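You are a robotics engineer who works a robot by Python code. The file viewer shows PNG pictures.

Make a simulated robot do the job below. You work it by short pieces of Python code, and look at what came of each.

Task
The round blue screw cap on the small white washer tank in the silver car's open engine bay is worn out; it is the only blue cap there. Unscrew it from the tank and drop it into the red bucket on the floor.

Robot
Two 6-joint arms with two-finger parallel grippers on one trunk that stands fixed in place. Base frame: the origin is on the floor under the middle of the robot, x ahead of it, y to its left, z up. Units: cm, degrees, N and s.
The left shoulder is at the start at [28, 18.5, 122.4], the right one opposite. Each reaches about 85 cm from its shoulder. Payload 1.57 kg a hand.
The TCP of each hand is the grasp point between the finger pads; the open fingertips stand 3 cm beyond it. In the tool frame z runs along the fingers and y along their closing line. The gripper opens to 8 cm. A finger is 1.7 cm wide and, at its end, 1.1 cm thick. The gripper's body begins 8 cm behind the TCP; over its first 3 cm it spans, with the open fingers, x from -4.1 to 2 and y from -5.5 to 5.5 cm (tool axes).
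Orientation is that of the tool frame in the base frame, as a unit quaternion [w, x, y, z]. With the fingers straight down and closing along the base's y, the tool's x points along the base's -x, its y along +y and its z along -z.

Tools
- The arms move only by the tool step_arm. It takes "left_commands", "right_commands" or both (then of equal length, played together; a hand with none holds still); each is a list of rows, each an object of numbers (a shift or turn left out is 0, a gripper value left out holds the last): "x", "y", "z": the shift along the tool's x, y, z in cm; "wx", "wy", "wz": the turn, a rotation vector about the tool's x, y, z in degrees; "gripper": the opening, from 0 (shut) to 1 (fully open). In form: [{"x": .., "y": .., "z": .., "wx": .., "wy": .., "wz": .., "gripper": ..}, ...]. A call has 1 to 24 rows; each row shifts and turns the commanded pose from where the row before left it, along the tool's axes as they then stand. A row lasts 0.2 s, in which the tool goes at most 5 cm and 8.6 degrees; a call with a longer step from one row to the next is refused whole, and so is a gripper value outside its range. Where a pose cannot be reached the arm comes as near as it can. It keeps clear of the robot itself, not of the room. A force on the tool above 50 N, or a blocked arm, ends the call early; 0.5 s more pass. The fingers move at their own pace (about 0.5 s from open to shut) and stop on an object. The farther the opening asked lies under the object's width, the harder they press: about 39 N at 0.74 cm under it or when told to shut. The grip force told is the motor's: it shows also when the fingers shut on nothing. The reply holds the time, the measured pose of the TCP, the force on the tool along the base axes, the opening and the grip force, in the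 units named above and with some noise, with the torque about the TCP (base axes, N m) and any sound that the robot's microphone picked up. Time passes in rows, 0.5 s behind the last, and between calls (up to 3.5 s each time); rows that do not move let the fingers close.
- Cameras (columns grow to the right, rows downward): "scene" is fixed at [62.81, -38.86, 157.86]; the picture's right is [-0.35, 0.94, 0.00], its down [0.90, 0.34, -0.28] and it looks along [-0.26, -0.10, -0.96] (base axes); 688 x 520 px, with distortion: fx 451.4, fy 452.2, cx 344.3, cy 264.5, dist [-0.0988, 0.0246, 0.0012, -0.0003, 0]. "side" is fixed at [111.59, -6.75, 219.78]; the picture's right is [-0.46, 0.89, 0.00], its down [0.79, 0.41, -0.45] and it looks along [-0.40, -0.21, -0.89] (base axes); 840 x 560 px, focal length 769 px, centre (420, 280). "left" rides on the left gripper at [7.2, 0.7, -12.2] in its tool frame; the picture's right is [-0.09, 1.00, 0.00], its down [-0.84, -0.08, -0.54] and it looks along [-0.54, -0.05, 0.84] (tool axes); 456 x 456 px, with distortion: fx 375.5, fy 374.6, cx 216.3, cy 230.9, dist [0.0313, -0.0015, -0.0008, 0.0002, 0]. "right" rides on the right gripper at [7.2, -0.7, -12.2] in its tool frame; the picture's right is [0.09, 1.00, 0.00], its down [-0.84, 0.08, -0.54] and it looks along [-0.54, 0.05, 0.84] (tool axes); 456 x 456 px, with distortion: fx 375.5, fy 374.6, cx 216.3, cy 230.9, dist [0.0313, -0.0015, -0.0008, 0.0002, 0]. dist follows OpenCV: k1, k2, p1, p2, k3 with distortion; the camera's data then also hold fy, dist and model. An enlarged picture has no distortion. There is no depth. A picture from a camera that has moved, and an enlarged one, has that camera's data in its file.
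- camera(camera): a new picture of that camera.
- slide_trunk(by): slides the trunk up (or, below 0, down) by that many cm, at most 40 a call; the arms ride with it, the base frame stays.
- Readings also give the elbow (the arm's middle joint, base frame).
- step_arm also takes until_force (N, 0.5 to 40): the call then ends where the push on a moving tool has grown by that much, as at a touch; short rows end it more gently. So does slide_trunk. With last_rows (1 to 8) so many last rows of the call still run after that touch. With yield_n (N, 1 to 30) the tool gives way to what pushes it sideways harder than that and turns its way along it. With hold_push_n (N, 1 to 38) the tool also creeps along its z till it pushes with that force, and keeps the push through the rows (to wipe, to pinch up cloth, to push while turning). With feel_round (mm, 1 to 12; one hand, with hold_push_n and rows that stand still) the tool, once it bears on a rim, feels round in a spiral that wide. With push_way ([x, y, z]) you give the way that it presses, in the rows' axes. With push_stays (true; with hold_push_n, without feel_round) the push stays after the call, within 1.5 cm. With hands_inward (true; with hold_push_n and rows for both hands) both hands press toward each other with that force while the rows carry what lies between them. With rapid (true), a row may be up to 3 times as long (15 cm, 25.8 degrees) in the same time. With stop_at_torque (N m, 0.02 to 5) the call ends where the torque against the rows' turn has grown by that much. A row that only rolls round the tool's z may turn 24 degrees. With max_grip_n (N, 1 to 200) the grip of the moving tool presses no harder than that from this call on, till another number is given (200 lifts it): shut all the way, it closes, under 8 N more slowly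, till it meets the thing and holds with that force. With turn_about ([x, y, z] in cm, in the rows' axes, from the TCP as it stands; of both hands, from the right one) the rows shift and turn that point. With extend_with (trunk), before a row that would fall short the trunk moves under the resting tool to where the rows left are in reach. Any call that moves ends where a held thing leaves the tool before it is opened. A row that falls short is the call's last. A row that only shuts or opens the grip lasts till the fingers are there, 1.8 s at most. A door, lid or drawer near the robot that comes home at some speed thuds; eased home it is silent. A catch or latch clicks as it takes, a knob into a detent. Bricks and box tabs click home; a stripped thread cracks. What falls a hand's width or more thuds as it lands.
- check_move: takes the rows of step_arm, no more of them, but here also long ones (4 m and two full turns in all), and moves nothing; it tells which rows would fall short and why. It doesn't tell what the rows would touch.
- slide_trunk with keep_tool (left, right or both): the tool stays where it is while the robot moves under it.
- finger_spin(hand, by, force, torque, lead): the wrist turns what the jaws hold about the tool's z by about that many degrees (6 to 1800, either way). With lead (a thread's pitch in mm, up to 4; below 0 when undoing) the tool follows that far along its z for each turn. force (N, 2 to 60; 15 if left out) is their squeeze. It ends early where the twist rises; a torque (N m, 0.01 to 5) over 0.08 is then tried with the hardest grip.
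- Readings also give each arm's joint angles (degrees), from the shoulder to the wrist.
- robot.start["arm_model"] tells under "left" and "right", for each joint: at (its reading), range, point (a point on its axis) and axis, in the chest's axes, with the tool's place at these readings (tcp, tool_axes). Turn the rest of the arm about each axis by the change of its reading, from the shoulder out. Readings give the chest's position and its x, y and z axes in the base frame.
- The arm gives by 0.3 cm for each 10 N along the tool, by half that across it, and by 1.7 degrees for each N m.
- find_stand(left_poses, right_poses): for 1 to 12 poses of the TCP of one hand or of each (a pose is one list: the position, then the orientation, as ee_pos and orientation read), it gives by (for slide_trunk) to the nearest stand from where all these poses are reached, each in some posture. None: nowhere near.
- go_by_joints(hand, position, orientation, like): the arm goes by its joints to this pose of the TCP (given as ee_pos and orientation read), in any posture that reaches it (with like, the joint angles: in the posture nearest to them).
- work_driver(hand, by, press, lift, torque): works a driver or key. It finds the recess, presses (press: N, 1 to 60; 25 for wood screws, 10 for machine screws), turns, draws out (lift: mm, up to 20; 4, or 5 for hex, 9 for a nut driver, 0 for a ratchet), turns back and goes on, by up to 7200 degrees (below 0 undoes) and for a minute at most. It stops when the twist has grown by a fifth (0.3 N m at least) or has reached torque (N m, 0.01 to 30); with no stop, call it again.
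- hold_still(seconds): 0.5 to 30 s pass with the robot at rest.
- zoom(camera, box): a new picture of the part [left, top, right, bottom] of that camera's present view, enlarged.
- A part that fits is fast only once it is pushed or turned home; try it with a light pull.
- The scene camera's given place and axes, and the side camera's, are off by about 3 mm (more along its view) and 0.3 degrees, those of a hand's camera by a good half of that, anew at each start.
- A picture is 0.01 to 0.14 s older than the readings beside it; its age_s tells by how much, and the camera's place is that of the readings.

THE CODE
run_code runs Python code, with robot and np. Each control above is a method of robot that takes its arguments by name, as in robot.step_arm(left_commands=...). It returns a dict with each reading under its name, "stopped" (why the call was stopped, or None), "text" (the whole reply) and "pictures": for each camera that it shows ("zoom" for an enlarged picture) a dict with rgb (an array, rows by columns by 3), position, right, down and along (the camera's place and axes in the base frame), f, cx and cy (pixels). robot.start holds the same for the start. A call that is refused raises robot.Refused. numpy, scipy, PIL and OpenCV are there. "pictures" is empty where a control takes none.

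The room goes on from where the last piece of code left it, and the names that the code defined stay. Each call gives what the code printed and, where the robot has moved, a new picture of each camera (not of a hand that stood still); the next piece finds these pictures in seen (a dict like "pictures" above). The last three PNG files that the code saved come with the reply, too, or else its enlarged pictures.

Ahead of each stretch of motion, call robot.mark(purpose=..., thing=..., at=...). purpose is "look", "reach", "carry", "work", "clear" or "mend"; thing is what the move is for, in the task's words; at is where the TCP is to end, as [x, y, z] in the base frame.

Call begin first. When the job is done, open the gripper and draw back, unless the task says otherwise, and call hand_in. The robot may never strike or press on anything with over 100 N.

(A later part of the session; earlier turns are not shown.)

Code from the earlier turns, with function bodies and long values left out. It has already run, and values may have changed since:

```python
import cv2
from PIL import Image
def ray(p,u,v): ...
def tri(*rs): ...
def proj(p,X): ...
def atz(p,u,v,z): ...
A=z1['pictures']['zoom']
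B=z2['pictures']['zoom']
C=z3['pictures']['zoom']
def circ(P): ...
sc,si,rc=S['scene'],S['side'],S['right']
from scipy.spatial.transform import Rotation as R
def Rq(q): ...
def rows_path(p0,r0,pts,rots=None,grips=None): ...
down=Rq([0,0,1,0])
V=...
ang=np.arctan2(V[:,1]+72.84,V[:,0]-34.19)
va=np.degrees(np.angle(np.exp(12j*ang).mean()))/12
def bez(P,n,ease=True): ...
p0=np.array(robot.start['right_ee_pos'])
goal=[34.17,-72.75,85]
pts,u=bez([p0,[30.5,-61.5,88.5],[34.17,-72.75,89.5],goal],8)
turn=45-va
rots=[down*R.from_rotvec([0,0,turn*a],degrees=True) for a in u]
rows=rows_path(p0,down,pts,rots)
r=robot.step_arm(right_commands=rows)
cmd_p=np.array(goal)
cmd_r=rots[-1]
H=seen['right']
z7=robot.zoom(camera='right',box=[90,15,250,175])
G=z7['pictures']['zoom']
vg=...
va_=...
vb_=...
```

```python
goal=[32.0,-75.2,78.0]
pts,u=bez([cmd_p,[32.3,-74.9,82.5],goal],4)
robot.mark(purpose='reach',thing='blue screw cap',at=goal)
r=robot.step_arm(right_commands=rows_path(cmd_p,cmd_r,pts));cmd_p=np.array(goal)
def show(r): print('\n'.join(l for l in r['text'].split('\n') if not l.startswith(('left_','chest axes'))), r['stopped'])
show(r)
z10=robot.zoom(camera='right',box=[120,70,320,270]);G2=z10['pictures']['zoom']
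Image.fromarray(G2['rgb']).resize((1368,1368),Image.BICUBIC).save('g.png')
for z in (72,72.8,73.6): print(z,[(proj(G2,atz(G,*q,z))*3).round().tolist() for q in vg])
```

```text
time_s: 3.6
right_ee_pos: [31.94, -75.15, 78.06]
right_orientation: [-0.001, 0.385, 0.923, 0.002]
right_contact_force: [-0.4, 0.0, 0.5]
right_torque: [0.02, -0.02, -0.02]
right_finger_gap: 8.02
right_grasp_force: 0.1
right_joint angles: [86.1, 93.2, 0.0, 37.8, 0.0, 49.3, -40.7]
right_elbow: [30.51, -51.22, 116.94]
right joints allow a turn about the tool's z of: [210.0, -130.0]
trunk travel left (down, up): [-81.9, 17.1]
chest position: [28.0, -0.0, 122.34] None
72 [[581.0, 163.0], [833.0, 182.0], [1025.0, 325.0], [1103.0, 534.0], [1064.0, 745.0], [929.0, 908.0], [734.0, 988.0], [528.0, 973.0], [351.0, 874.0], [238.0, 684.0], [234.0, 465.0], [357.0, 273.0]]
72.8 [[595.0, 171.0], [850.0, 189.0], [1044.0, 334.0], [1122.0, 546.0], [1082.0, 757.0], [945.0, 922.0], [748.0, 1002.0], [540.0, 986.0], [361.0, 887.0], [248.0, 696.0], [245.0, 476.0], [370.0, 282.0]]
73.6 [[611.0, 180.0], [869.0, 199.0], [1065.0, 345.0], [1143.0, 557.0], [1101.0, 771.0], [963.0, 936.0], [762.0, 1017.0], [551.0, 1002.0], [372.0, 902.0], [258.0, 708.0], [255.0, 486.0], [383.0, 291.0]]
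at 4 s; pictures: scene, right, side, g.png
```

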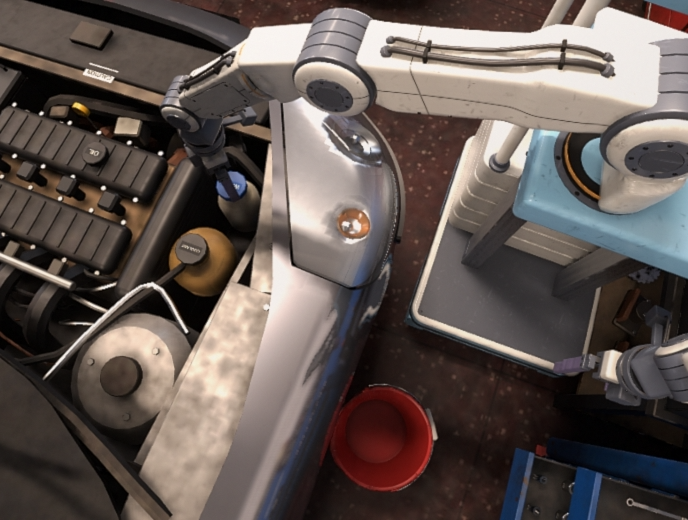

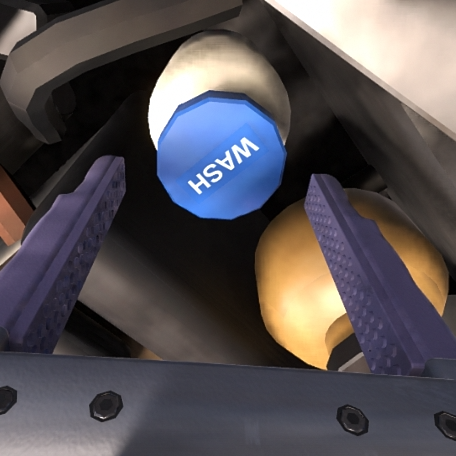

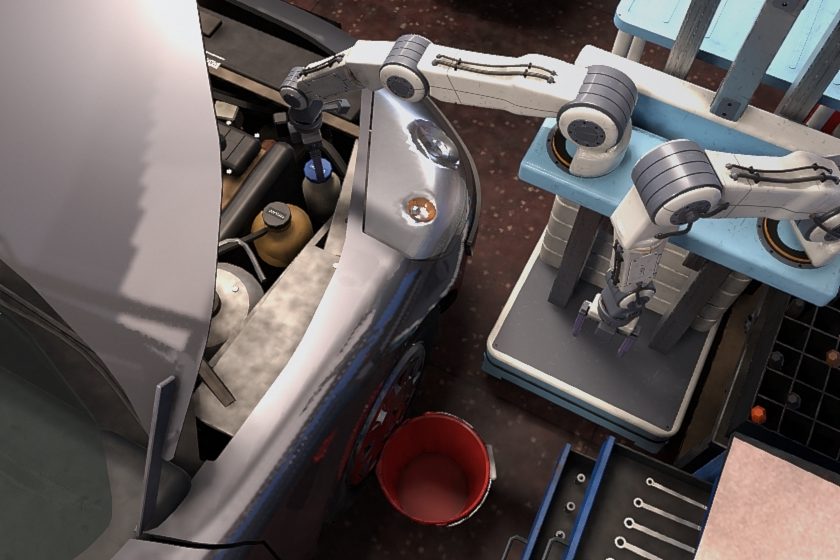

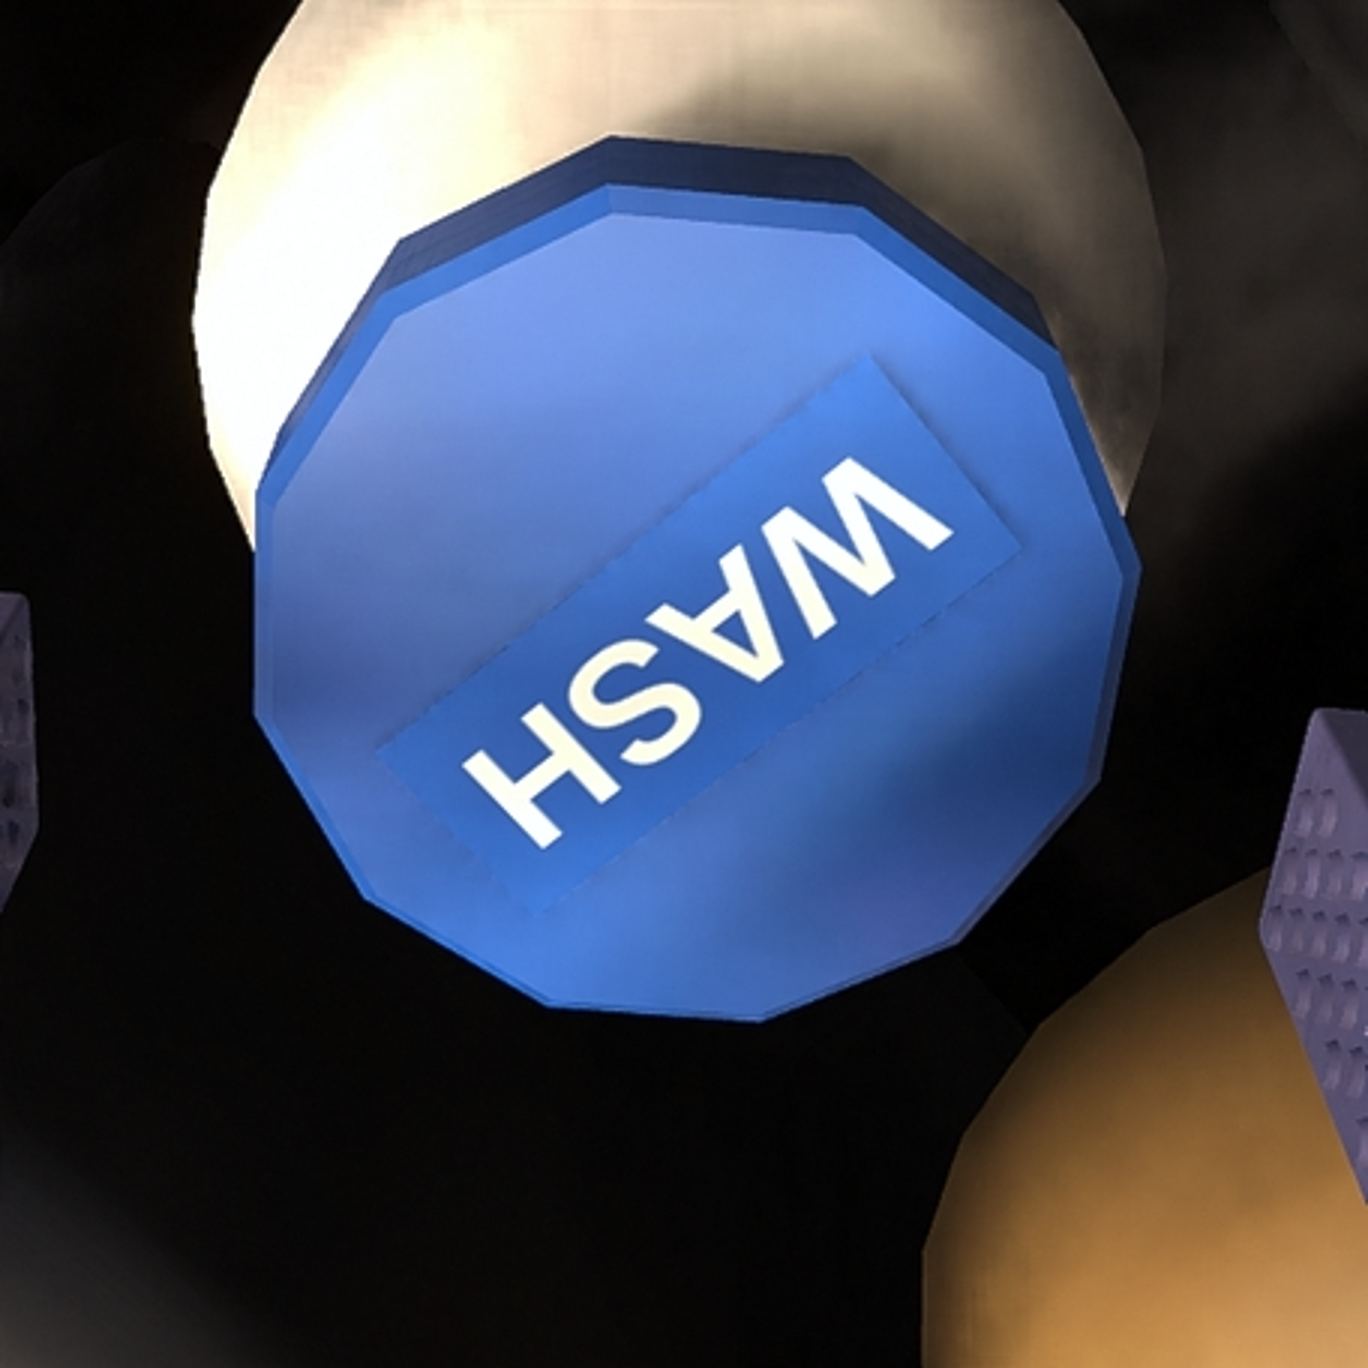

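```python
vg1=np.array([(560,450),(797,471),(991,611),(1088,824),(1070,1042),(949,1212),(766,1293),(558,1277),(376,1168),(258,975),(247,756),(358,553)])/3
vg2=np.array([(608,183),(864,207),(1060,352),(1141,569),(1100,781),(960,942),(763,1022),(549,1007),(364,899),(255,715),(256,492),(381,295)])/3
T=np.array([tri(ray(G,*a),ray(G2,*b))[0] for a,b in zip(vg1,vg2)]);print(T,T.mean(0),circ(T))
for z in (73,73.3,73.6): print(z,circ([atz(G,*q,z) for q in vg1]),circ([atz(G2,*q,z) for q in vg2]))
P=atz(G2,*vg2[0],73.5)
for h in (1,1.3,1.6,2,2.4):print(h,proj(G2,P-[0,0,h])*3,'want 611,136', proj(B,atz(B,405,315,73.5)-[0,0,h]),'want 410,337')
# fingertips in tool frame
H=seen['right'];tcp=np.array(r['right_ee_pos']);rr=Rq(r['right_orientation'])
for q in [(30,597),(39,828),(1312,712),(1259,925)]:
    print(rr.inv().apply(atz(G2,q[0]/3,q[1]/3,tcp[2]-3)-tcp).round(2))
# tank shoulder: overlay circles in side zoom
c=atz(B,407.5,244,73.5);im=B['rgb'].copy()
for dz,rad in [(-1.8,3.15),(-3,3.6),(-4,4.2),(-6,4.5)]:
    pp=np.array([proj(B,c+[rad*np.cos(t),rad*np.sin(t),dz]) for t in np.linspace(0,6.3,60)]).astype(np.int32)
    cv2.polylines(im,[pp],True,(0,255,0),1)
Image.fromarray((255*(im/255.)**0.6).astype(np.uint8)).save('o.png')
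print(robot.check_move(right_commands=[{'z':3.6}])['text'])
```

```text
[[ 29.24 -73.45  73.53]
 [ 30.38 -72.3   73.61]
 [ 31.91 -71.88  73.65]
 [ 33.45 -72.31  73.69]
 [ 34.6  -73.44  73.66]
 [ 35.01 -74.99  73.67]
 [ 34.57 -76.5   73.74]
 [ 33.43 -77.62  73.77]
 [ 31.94 -78.12  73.6 ]
 [ 30.33 -77.6   73.83]
 [ 29.23 -76.54  73.65]
 [ 28.81 -74.97  73.67]] [ 31.90833333 -74.97666667  73.6725    ] (array([ 31.91, -74.98]), np.float64(3.09), np.float64(0.02))
73 (array([ 32.  , -75.15]), np.float64(3.19), np.float64(0.01)) (array([ 32.13, -75.18]), np.float64(3.22), np.float64(0.01))
73.3 (array([ 31.96, -75.07]), np.float64(3.15), np.float64(0.01)) (array([ 32.03, -75.1 ]), np.float64(3.17), np.float64(0.0))
73.6 (array([ 31.91, -74.98]), np.float64(3.11), np.float64(0.01)) (array([ 31.94, -75.02]), np.float64(3.11), np.float64(0.01))
1 [610.24301875 147.18081053] want 611,136 [408.01059625 330.3640379 ] want 410,337
1.3 [610.85726755 136.99774272] want 611,136 [408.97017294 334.95654571] want 410,337
1.6 [611.45386481 127.10730351] want 611,136 [409.9268502  339.53517688] want 410,337
2 [612.22316025 114.35385949] want 611,136 [411.19793231 345.61854107] want 410,337
2.4 [612.96406732 102.0710404 ] want 611,136 [412.46391406 351.67749511] want 410,337
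[ 0.61 -4.13  2.99]
[-1.   -4.14  2.98]
[0.57 4.01 3.01]
[-1.    4.01  3.01]
every row is in reach
at 4 s; pictures: scene, side, o.png
```

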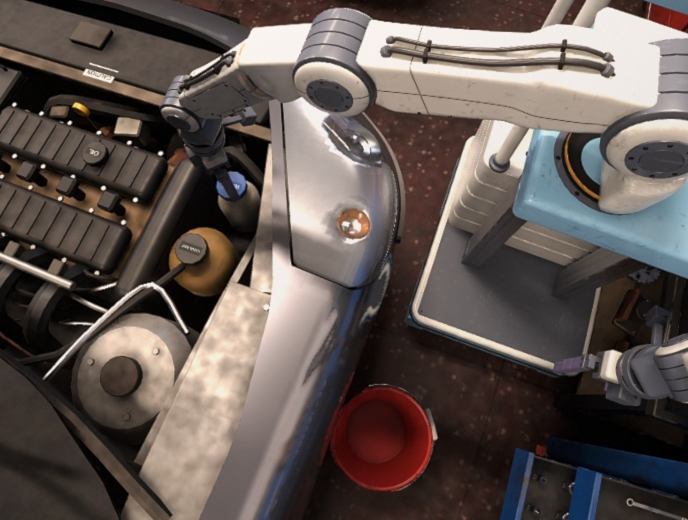

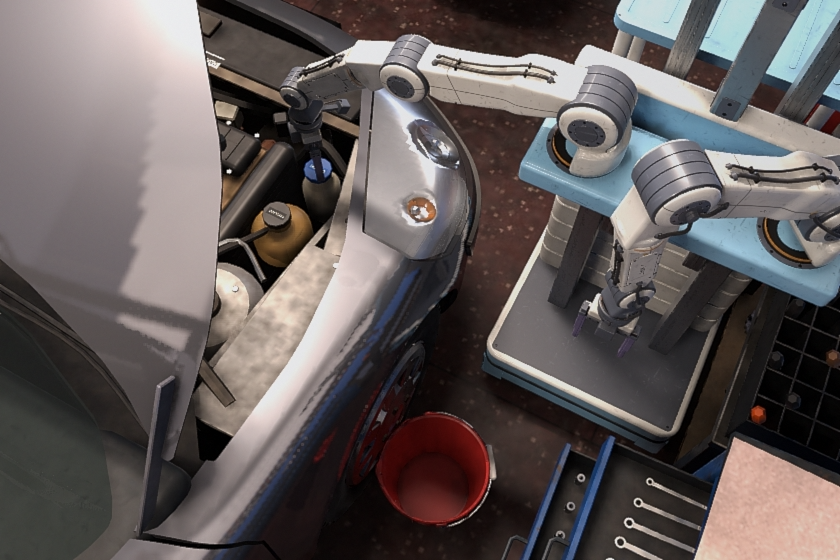

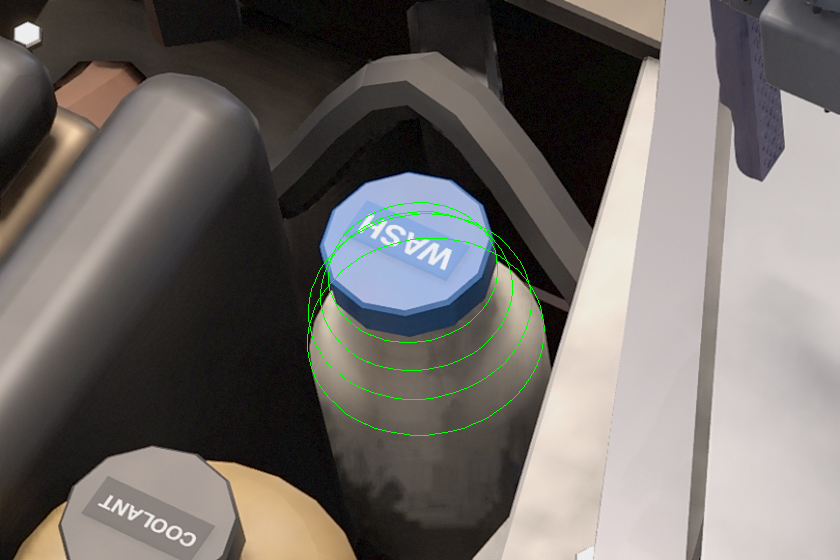

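```python
goal=cmd_p+np.array([-0.07,0.25,-3.0])
pts,u=bez([cmd_p,goal+[0,0,1.5],goal],3)
robot.mark(purpose='reach',thing='blue screw cap',at=goal.tolist())
r=robot.step_arm(right_commands=rows_path(cmd_p,cmd_r,pts)+[{'gripper':0.0}],max_grip_n=25);cmd_p=goal
show(r)
z=robot.zoom(camera='side',box=[280,125,360,205])
```

```text
time_s: 5.9
right_ee_pos: [31.84, -74.91, 75.02]
right_orientation: [0.0, 0.385, 0.923, 0.001]
right_contact_force: [1.2, -2.4, 0.7]
right_torque: [0.19, 0.04, 0.03]
right_finger_gap: 6.04
right_grasp_force: 22.0
right_joint angles: [86.1, 99.7, 0.0, 29.9, 0.1, 50.6, -40.8]
right_elbow: [30.15, -50.29, 113.47]
right joints allow a turn about the tool's z of: [210.0, -130.0]
trunk travel left (down, up): [-81.9, 17.1]
chest position: [28.0, -0.02, 122.34] None
at 6 s; pictures: scene, right, side, 023_zoom.png
```

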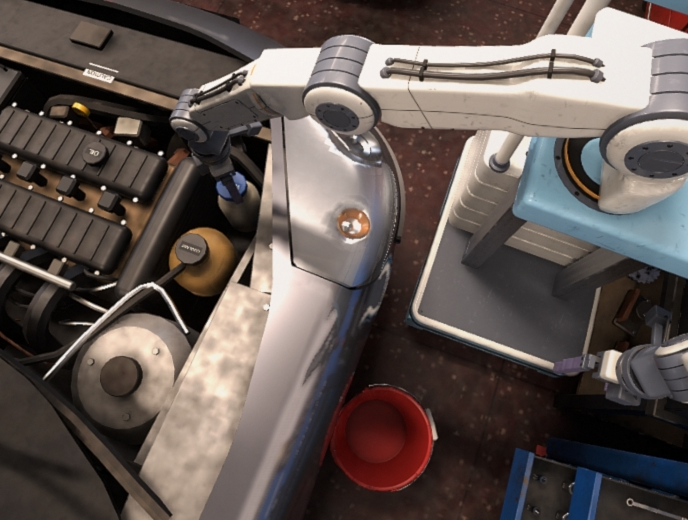

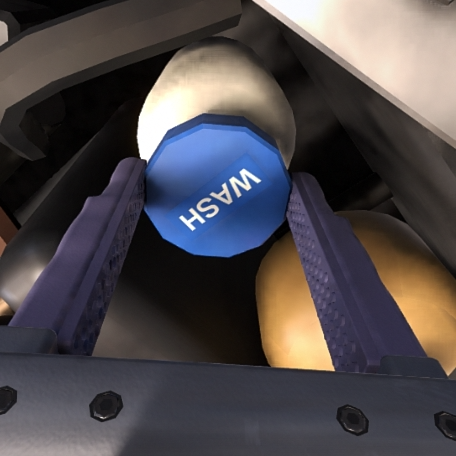

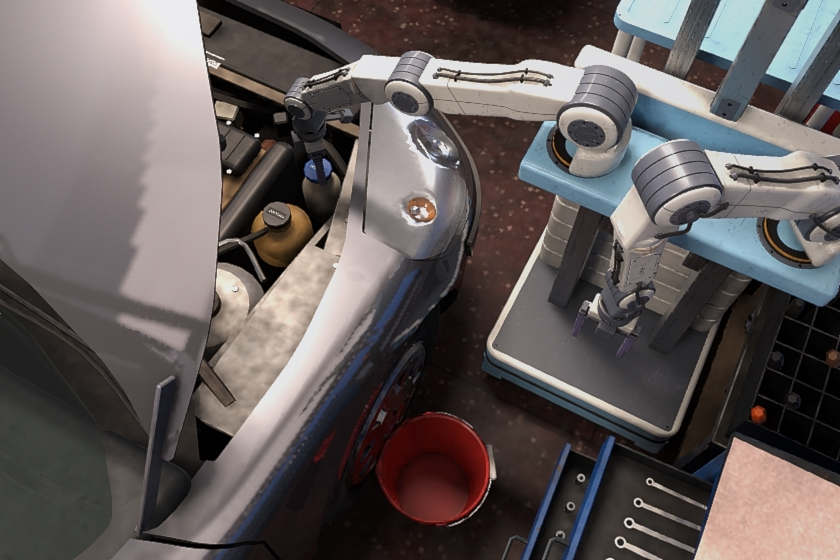

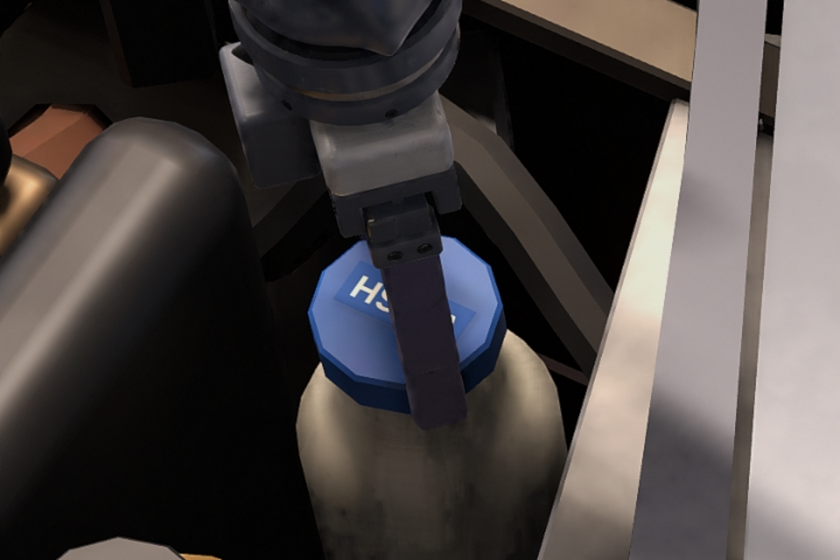

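```python
robot.mark(purpose='work',thing='blue screw cap',at=(cmd_p+[0,0,0.5]).tolist())
r=robot.finger_spin(hand='right',by=-720,force=25,torque=1.5,lead=-3)
show(r)
z=robot.zoom(camera='side',box=[280,125,360,205])
```

```text
time_s: 19.1
right_ee_pos: [32.02, -74.97, 75.81]
right_orientation: [-0.001, -0.534, 0.845, 0.0]
right_contact_force: [0.0, 0.6, -0.5]
right_torque: [0.03, 0.02, 0.01]
right_finger_gap: 6.04
right_grasp_force: 23.0
right_joint angles: [85.9, 97.8, 0.0, 32.2, -0.1, 49.8, -150.3]
right_elbow: [30.46, -50.57, 114.38]
trunk travel left (down, up): [-81.9, 17.1]
chest position: [28.0, -0.01, 122.34]
fingers rolled: -290.0
strokes: 3
stopped: it has come off its thread and is still held it has come off its thread and is still held
at 19 s; pictures: scene, right, side, 026_zoom.png
```

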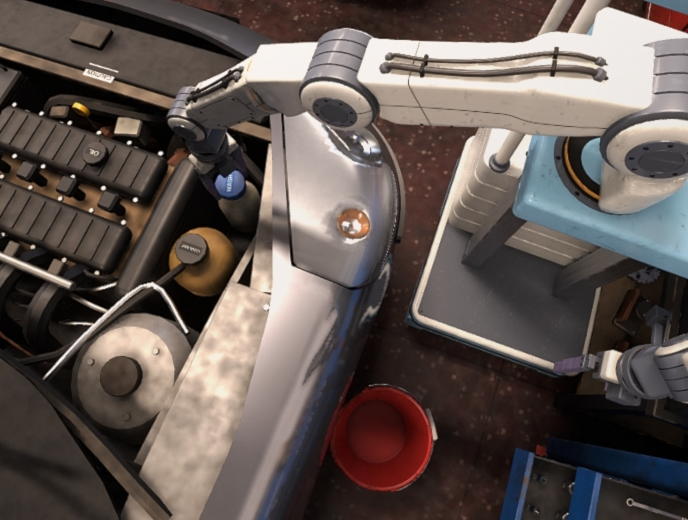

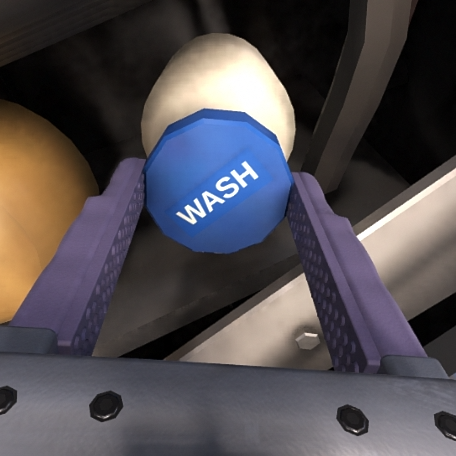

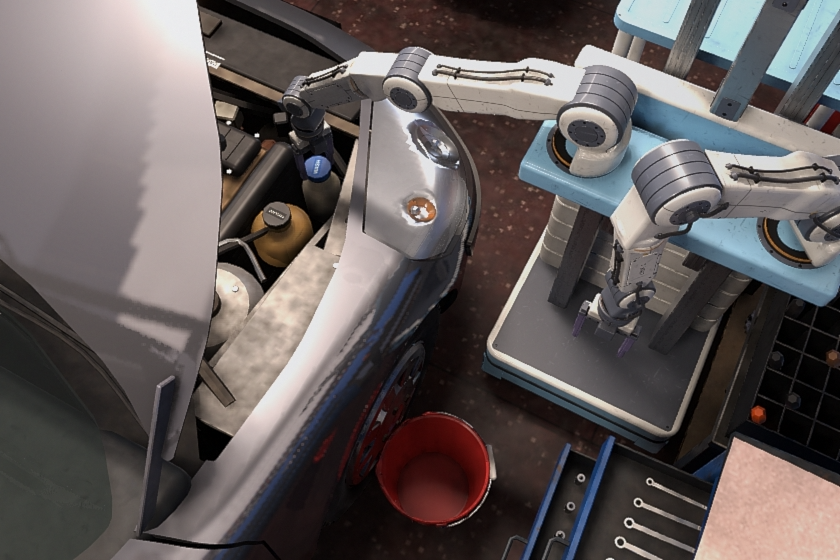

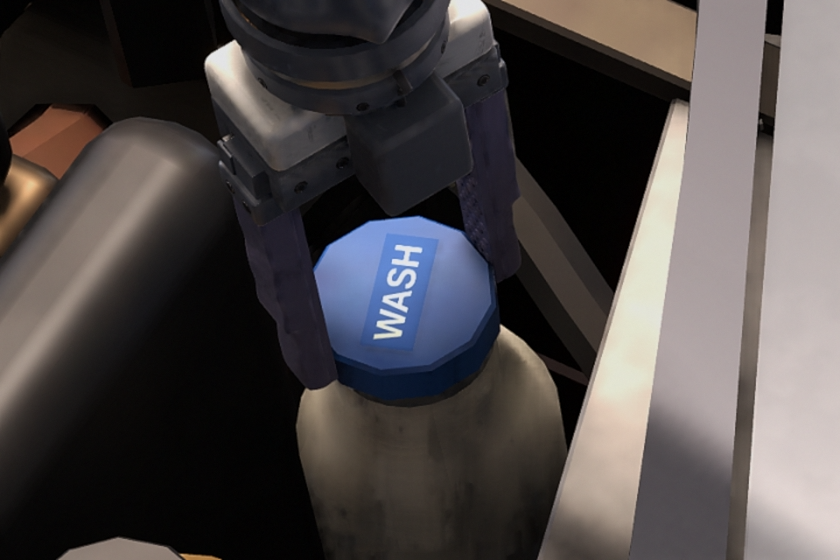

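```python
from scipy.interpolate import splprep,splev
p0=np.array(r['right_ee_pos']);r0=Rq(r['right_orientation'])
for zz in (45,60,75): print(zz,[atz(C,*q,zz).tolist() for q in [(228,5),(160,210),(100,365),(55,515)]])
print('plate corner',tri(ray(sc,512,210),ray(si,521,161)))
ctrl=np.array([p0,p0+[0,0,6],p0+[0,0,12],[34,-71,94],[50,-48,96],[67,-26,94],[70,-24,82],[70,-24,70],[70,-24,58]])
from scipy.interpolate import BSpline
k=3;n=len(ctrl);kn=np.r_[[0]*k,np.linspace(0,1,n-k+1),[1]*k]
Cv=BSpline(kn,ctrl,k)(np.linspace(0,1,1000));s=np.r_[0,np.cumsum(np.linalg.norm(np.diff(Cv,axis=0),axis=1))];print(s[-1])
print(Cv[::60].round(1))
za=robot.zoom(camera='scene',box=[520,230,688,440]);zb=robot.zoom(camera='side',box=[640,220,840,480])
```

```text
45 [[56.98, -38.37, 45.0], [70.67, -38.06, 45.0], [80.64, -38.36, 45.0], [89.56, -37.87, 45.0]]
60 [[57.75, -38.43, 60.0], [69.63, -38.17, 60.0], [78.27, -38.42, 60.0], [86.0, -38.0, 60.0]]
75 [[58.53, -38.5, 75.0], [68.58, -38.28, 75.0], [75.9, -38.49, 75.0], [82.45, -38.13, 75.0]]
plate corner (array([ 36.6 , -27.58, 112.15]), [1.4, 1.4])
107.1639630278738
[[ 32.  -75.   75.8]
 [ 32.  -74.9  81.2]
 [ 32.1 -74.7  85.1]
 [ 32.4 -74.1  87.9]
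 [ 33.2 -72.8  90.4]
 [ 34.8 -70.1  92.4]
 [ 38.  -65.4  93.9]
 [ 42.6 -58.7  94.9]
 [ 48.2 -50.8  95.3]
 [ 54.2 -42.8  95.2]
 [ 59.8 -35.5  94.4]
 [ 64.3 -29.8  92.6]
 [ 67.2 -26.4  89.6]
 [ 68.8 -24.8  85.4]
 [ 69.6 -24.3  80.3]
 [ 69.9 -24.1  74.1]
 [ 70.  -24.   65.5]]
at 19 s; pictures: 028_zoom.png, 029_zoom.png
```

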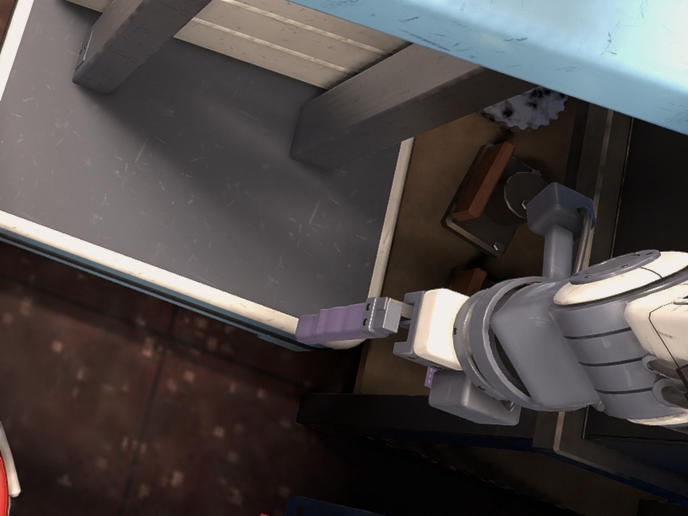

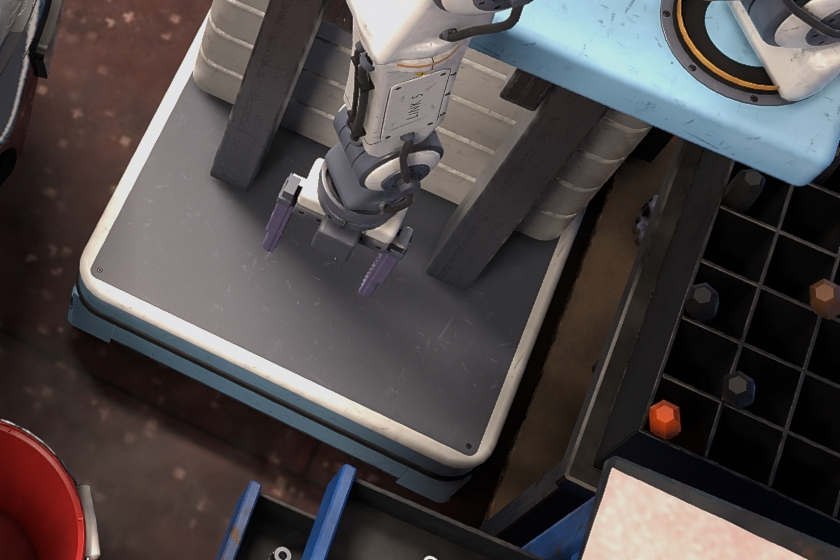

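```python
st=np.array([1.0,2.0,3.4]+[4.93]*19+[3.6,1.8]);ss=np.cumsum(st)
pts=np.c_[[np.interp(ss,s,Cv[:,j]) for j in range(3)]].T
w=(r0.inv()*down).as_rotvec();a=np.clip((np.arange(24)-2)/15,0,1);a=3*a**2-2*a**3
rots=[r0*R.from_rotvec(w*x) for x in a]
rows=rows_path(p0,r0,pts,rots)
ck=robot.check_move(right_commands=rows)['text'];print(ck,pts[-1])
if ck.startswith('every row'):
    robot.mark(purpose='carry',thing='blue screw cap to the red bucket',at=pts[-1].round(1).tolist())
    r=robot.step_arm(right_commands=rows);show(r)
```

```text
every row is in reach [ 69.99994394 -24.00003737  59.69396303]
time_s: 24.5
right_ee_pos: [70.01, -24.1, 59.54]
right_orientation: [-0.001, -0.001, 1.0, 0.001]
right_contact_force: [-0.3, -0.3, -0.9]
right_torque: [0.02, -0.01, -0.01]
right_finger_gap: 6.04
right_grasp_force: 22.9
right_joint angles: [7.6, 108.2, 0.0, 54.0, -0.3, 18.1, -7.4]
right_elbow: [57.66, -22.56, 108.75]
right joints allow a turn about the tool's z of: [180.0, -160.0]
trunk travel left (down, up): [-81.9, 17.1]
chest position: [28.0, -0.0, 122.34] None
at 24 s; pictures: scene, right, side
```

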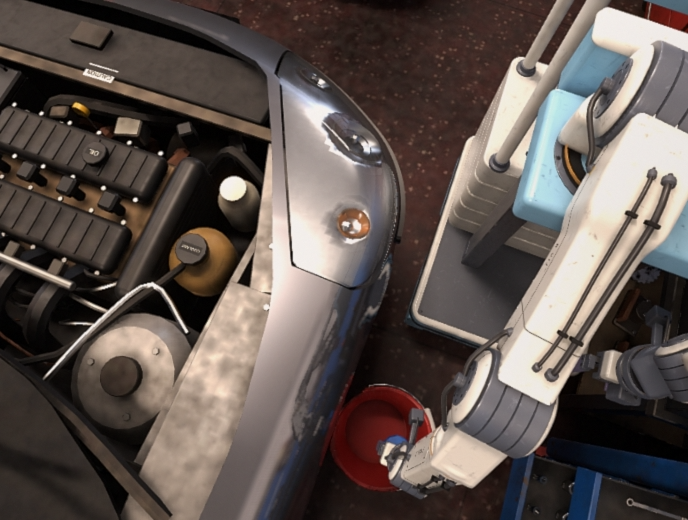

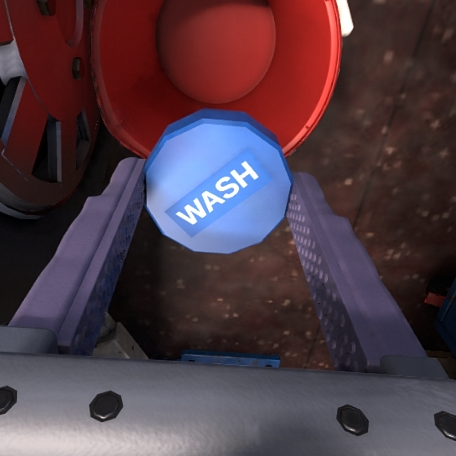

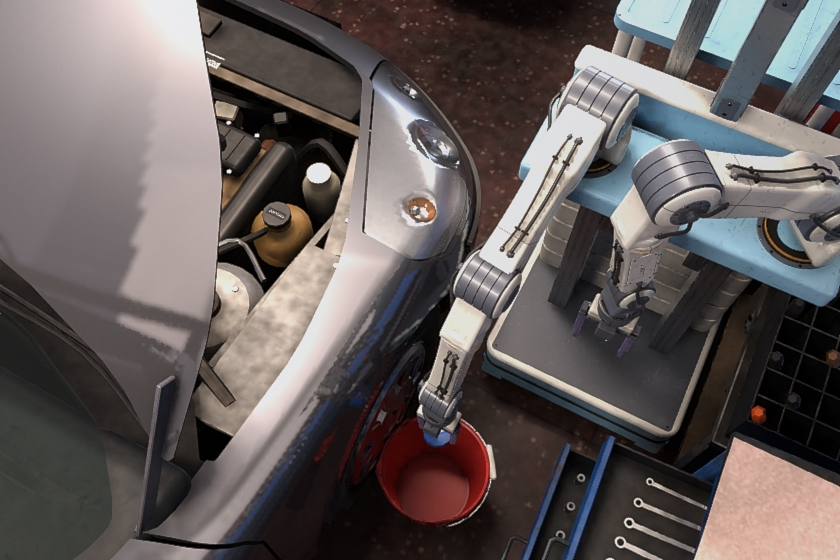

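```python
H=seen['right']
c,rad,e=circ([atz(H,*q,27) for q in [(92,50),(100,110),(128,150),(290,154),(325,108),(342,45)]]);print(c,rad,e,atz(H,215,42,1))
if np.linalg.norm(c-[70,-24.1])<3:
    robot.mark(purpose='carry',thing='blue screw cap to the red bucket',at=[70,-24.1,34.5])
    r=robot.slide_trunk(by=-25);print(r['text'])
```

```text
[ 70.72 -24.45] 13.62 0.28 [ 70.4  -24.43   1.  ]
time_s: 27.9
left_ee_pos: [46.93, -2.1, 60.9]
left_orientation: [0.0, 0.001, 1.0, 0.0]
left_contact_force: [0.9, -0.2, 0.4]
left_torque: [-0.01, -0.03, 0.0]
left_finger_gap: 7.97
left_grasp_force: 0.1
left_joint angles: [-47.5, 56.1, 0.0, 133.3, 0.3, -9.4, 47.2]
left_elbow: [48.02, -3.25, 113.01]
right_ee_pos: [70.15, -24.15, 34.75]
right_orientation: [-0.001, -0.001, 1.0, 0.001]
right_contact_force: [-0.7, 0.3, -1.3]
right_torque: [0.01, 0.01, 0.03]
right_finger_gap: 6.04
right_grasp_force: 22.9
right_joint angles: [7.5, 108.0, 0.0, 54.2, -0.2, 18.0, -7.4]
right_elbow: [57.82, -22.57, 83.73]
trunk travel left (down, up): [-56.9, 42.1]
chest position: [28.05, -0.02, 97.46]
chest axes: [[1.0, 0.0, -0.0001], [0.0, 1.0, 0.0], [0.0001, 0.0, 1.0]]
at 28 s; pictures: scene, right, left, side
```

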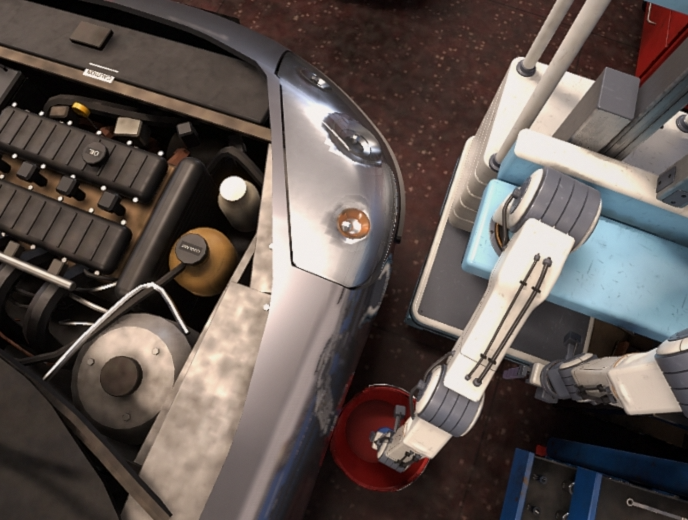

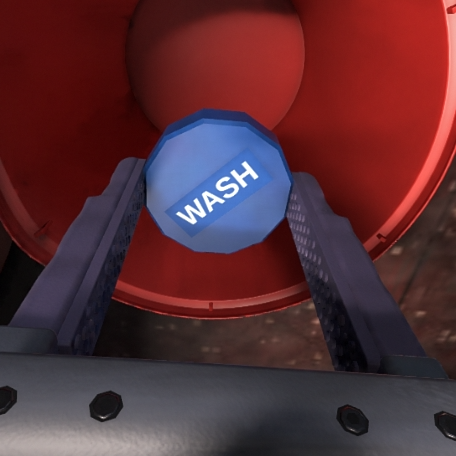

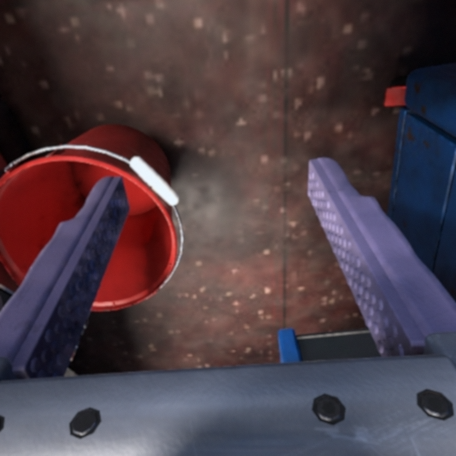

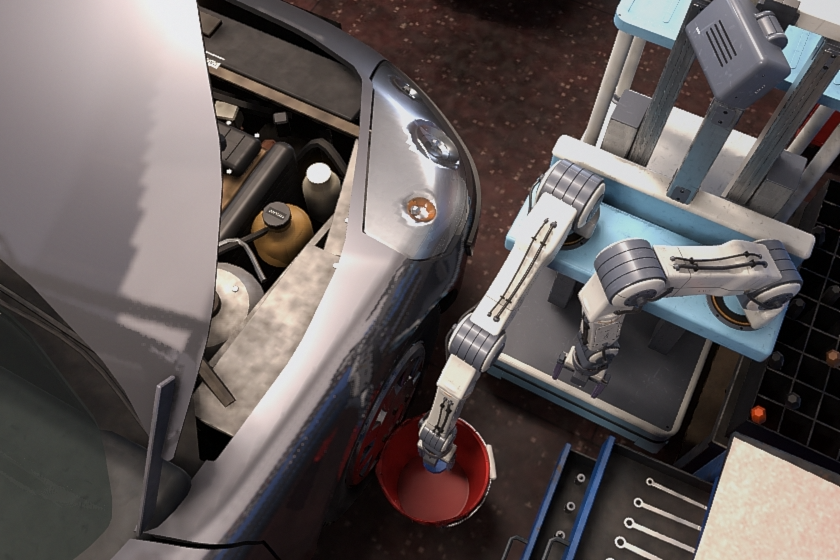

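```python
p0=np.array(r['right_ee_pos']);r0=Rq(r['right_orientation']);goal=[63,-23.5,56]
pts,u=bez([p0,p0+[0,0,10],goal],7)
robot.mark(purpose='clear',thing='blue screw cap dropped into the red bucket',at=goal)
r=robot.step_arm(right_commands=[{'gripper':1.0}]+rows_path(p0,r0,pts));show(r)
robot.zoom(camera='side',box=[360,400,510,540]);robot.zoom(camera='scene',box=[315,370,455,505]);robot.zoom(camera='side',box=[275,130,365,220]);
```

```text
time_s: 30.3
right_ee_pos: [62.83, -23.36, 55.83]
right_orientation: [0.0, -0.001, 1.0, 0.001]
right_contact_force: [-0.5, 0.9, 0.7]
right_torque: [0.01, 0.02, 0.01]
right_finger_gap: 7.99
right_grasp_force: 0.1
right_joint angles: [7.9, 66.2, 0.0, 113.5, -2.2, 0.4, -5.8]
right_elbow: [59.13, -22.94, 107.49]
right joints allow a turn about the tool's z of: [340.0, -320.0]
trunk travel left (down, up): [-56.9, 42.1]
chest position: [28.05, -0.02, 97.45]
heard: thud None
at 30 s; pictures: scene, right, side, 036_zoom.png, 037_zoom.png, 038_zoom.png
```

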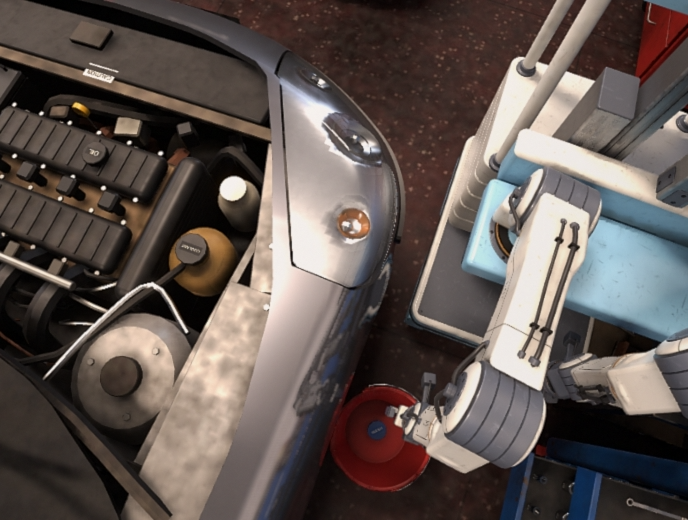

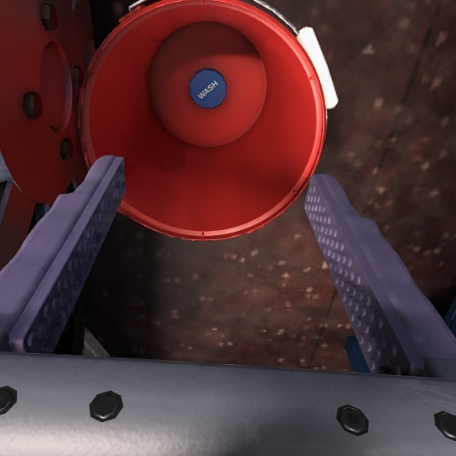

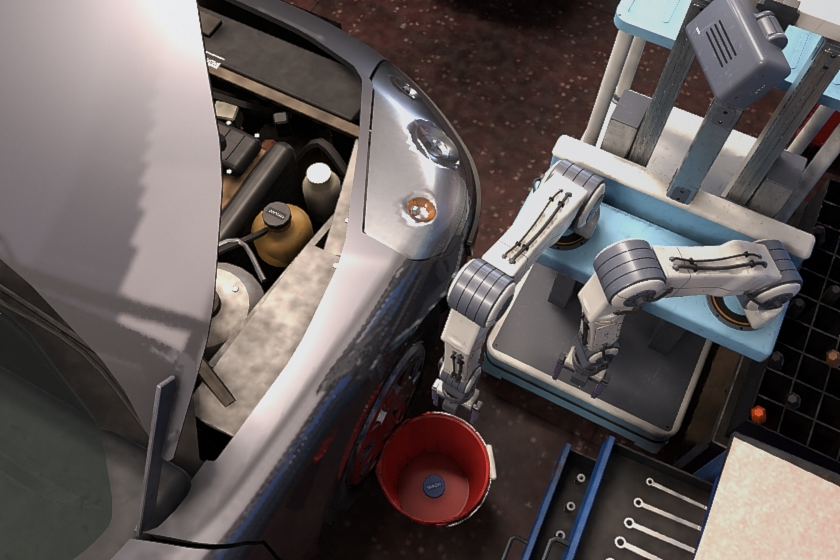

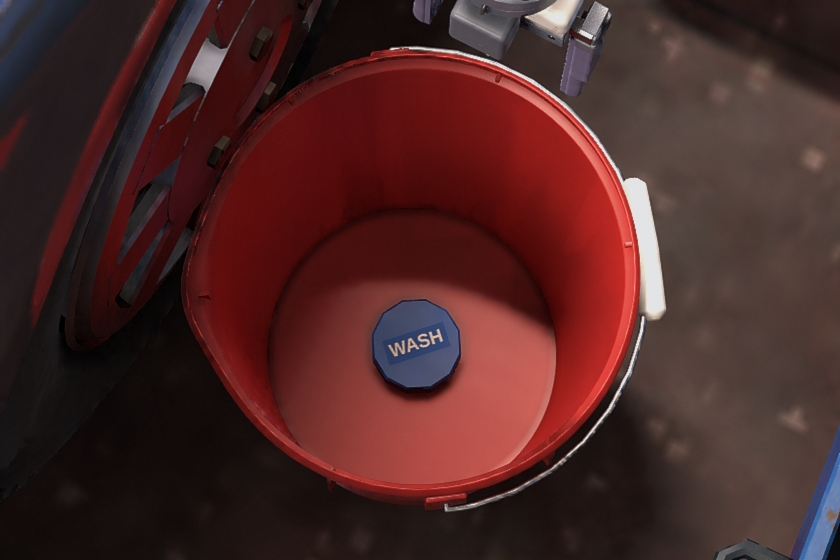

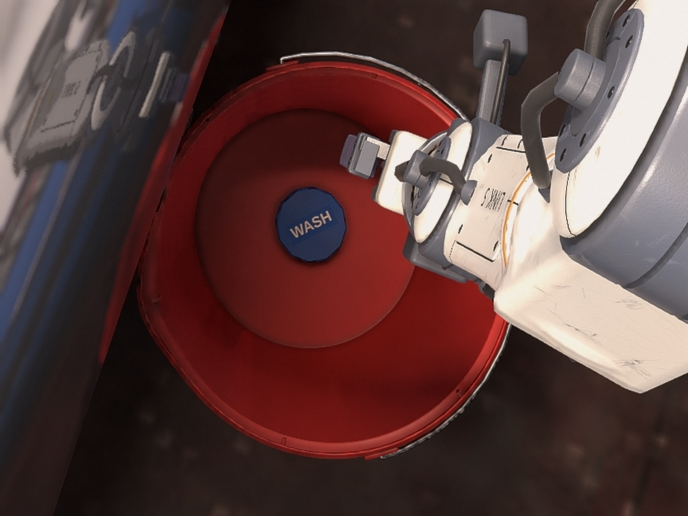

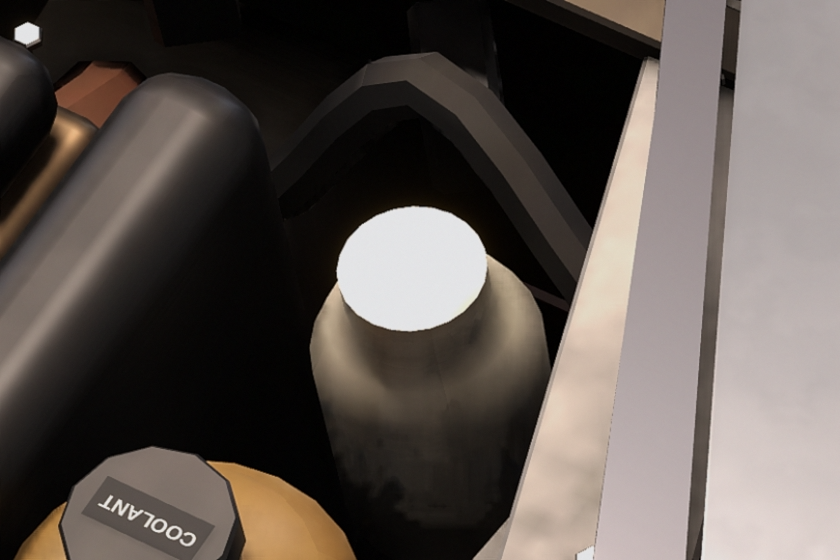

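Request:
hand_in()

```text
Handed in.
```

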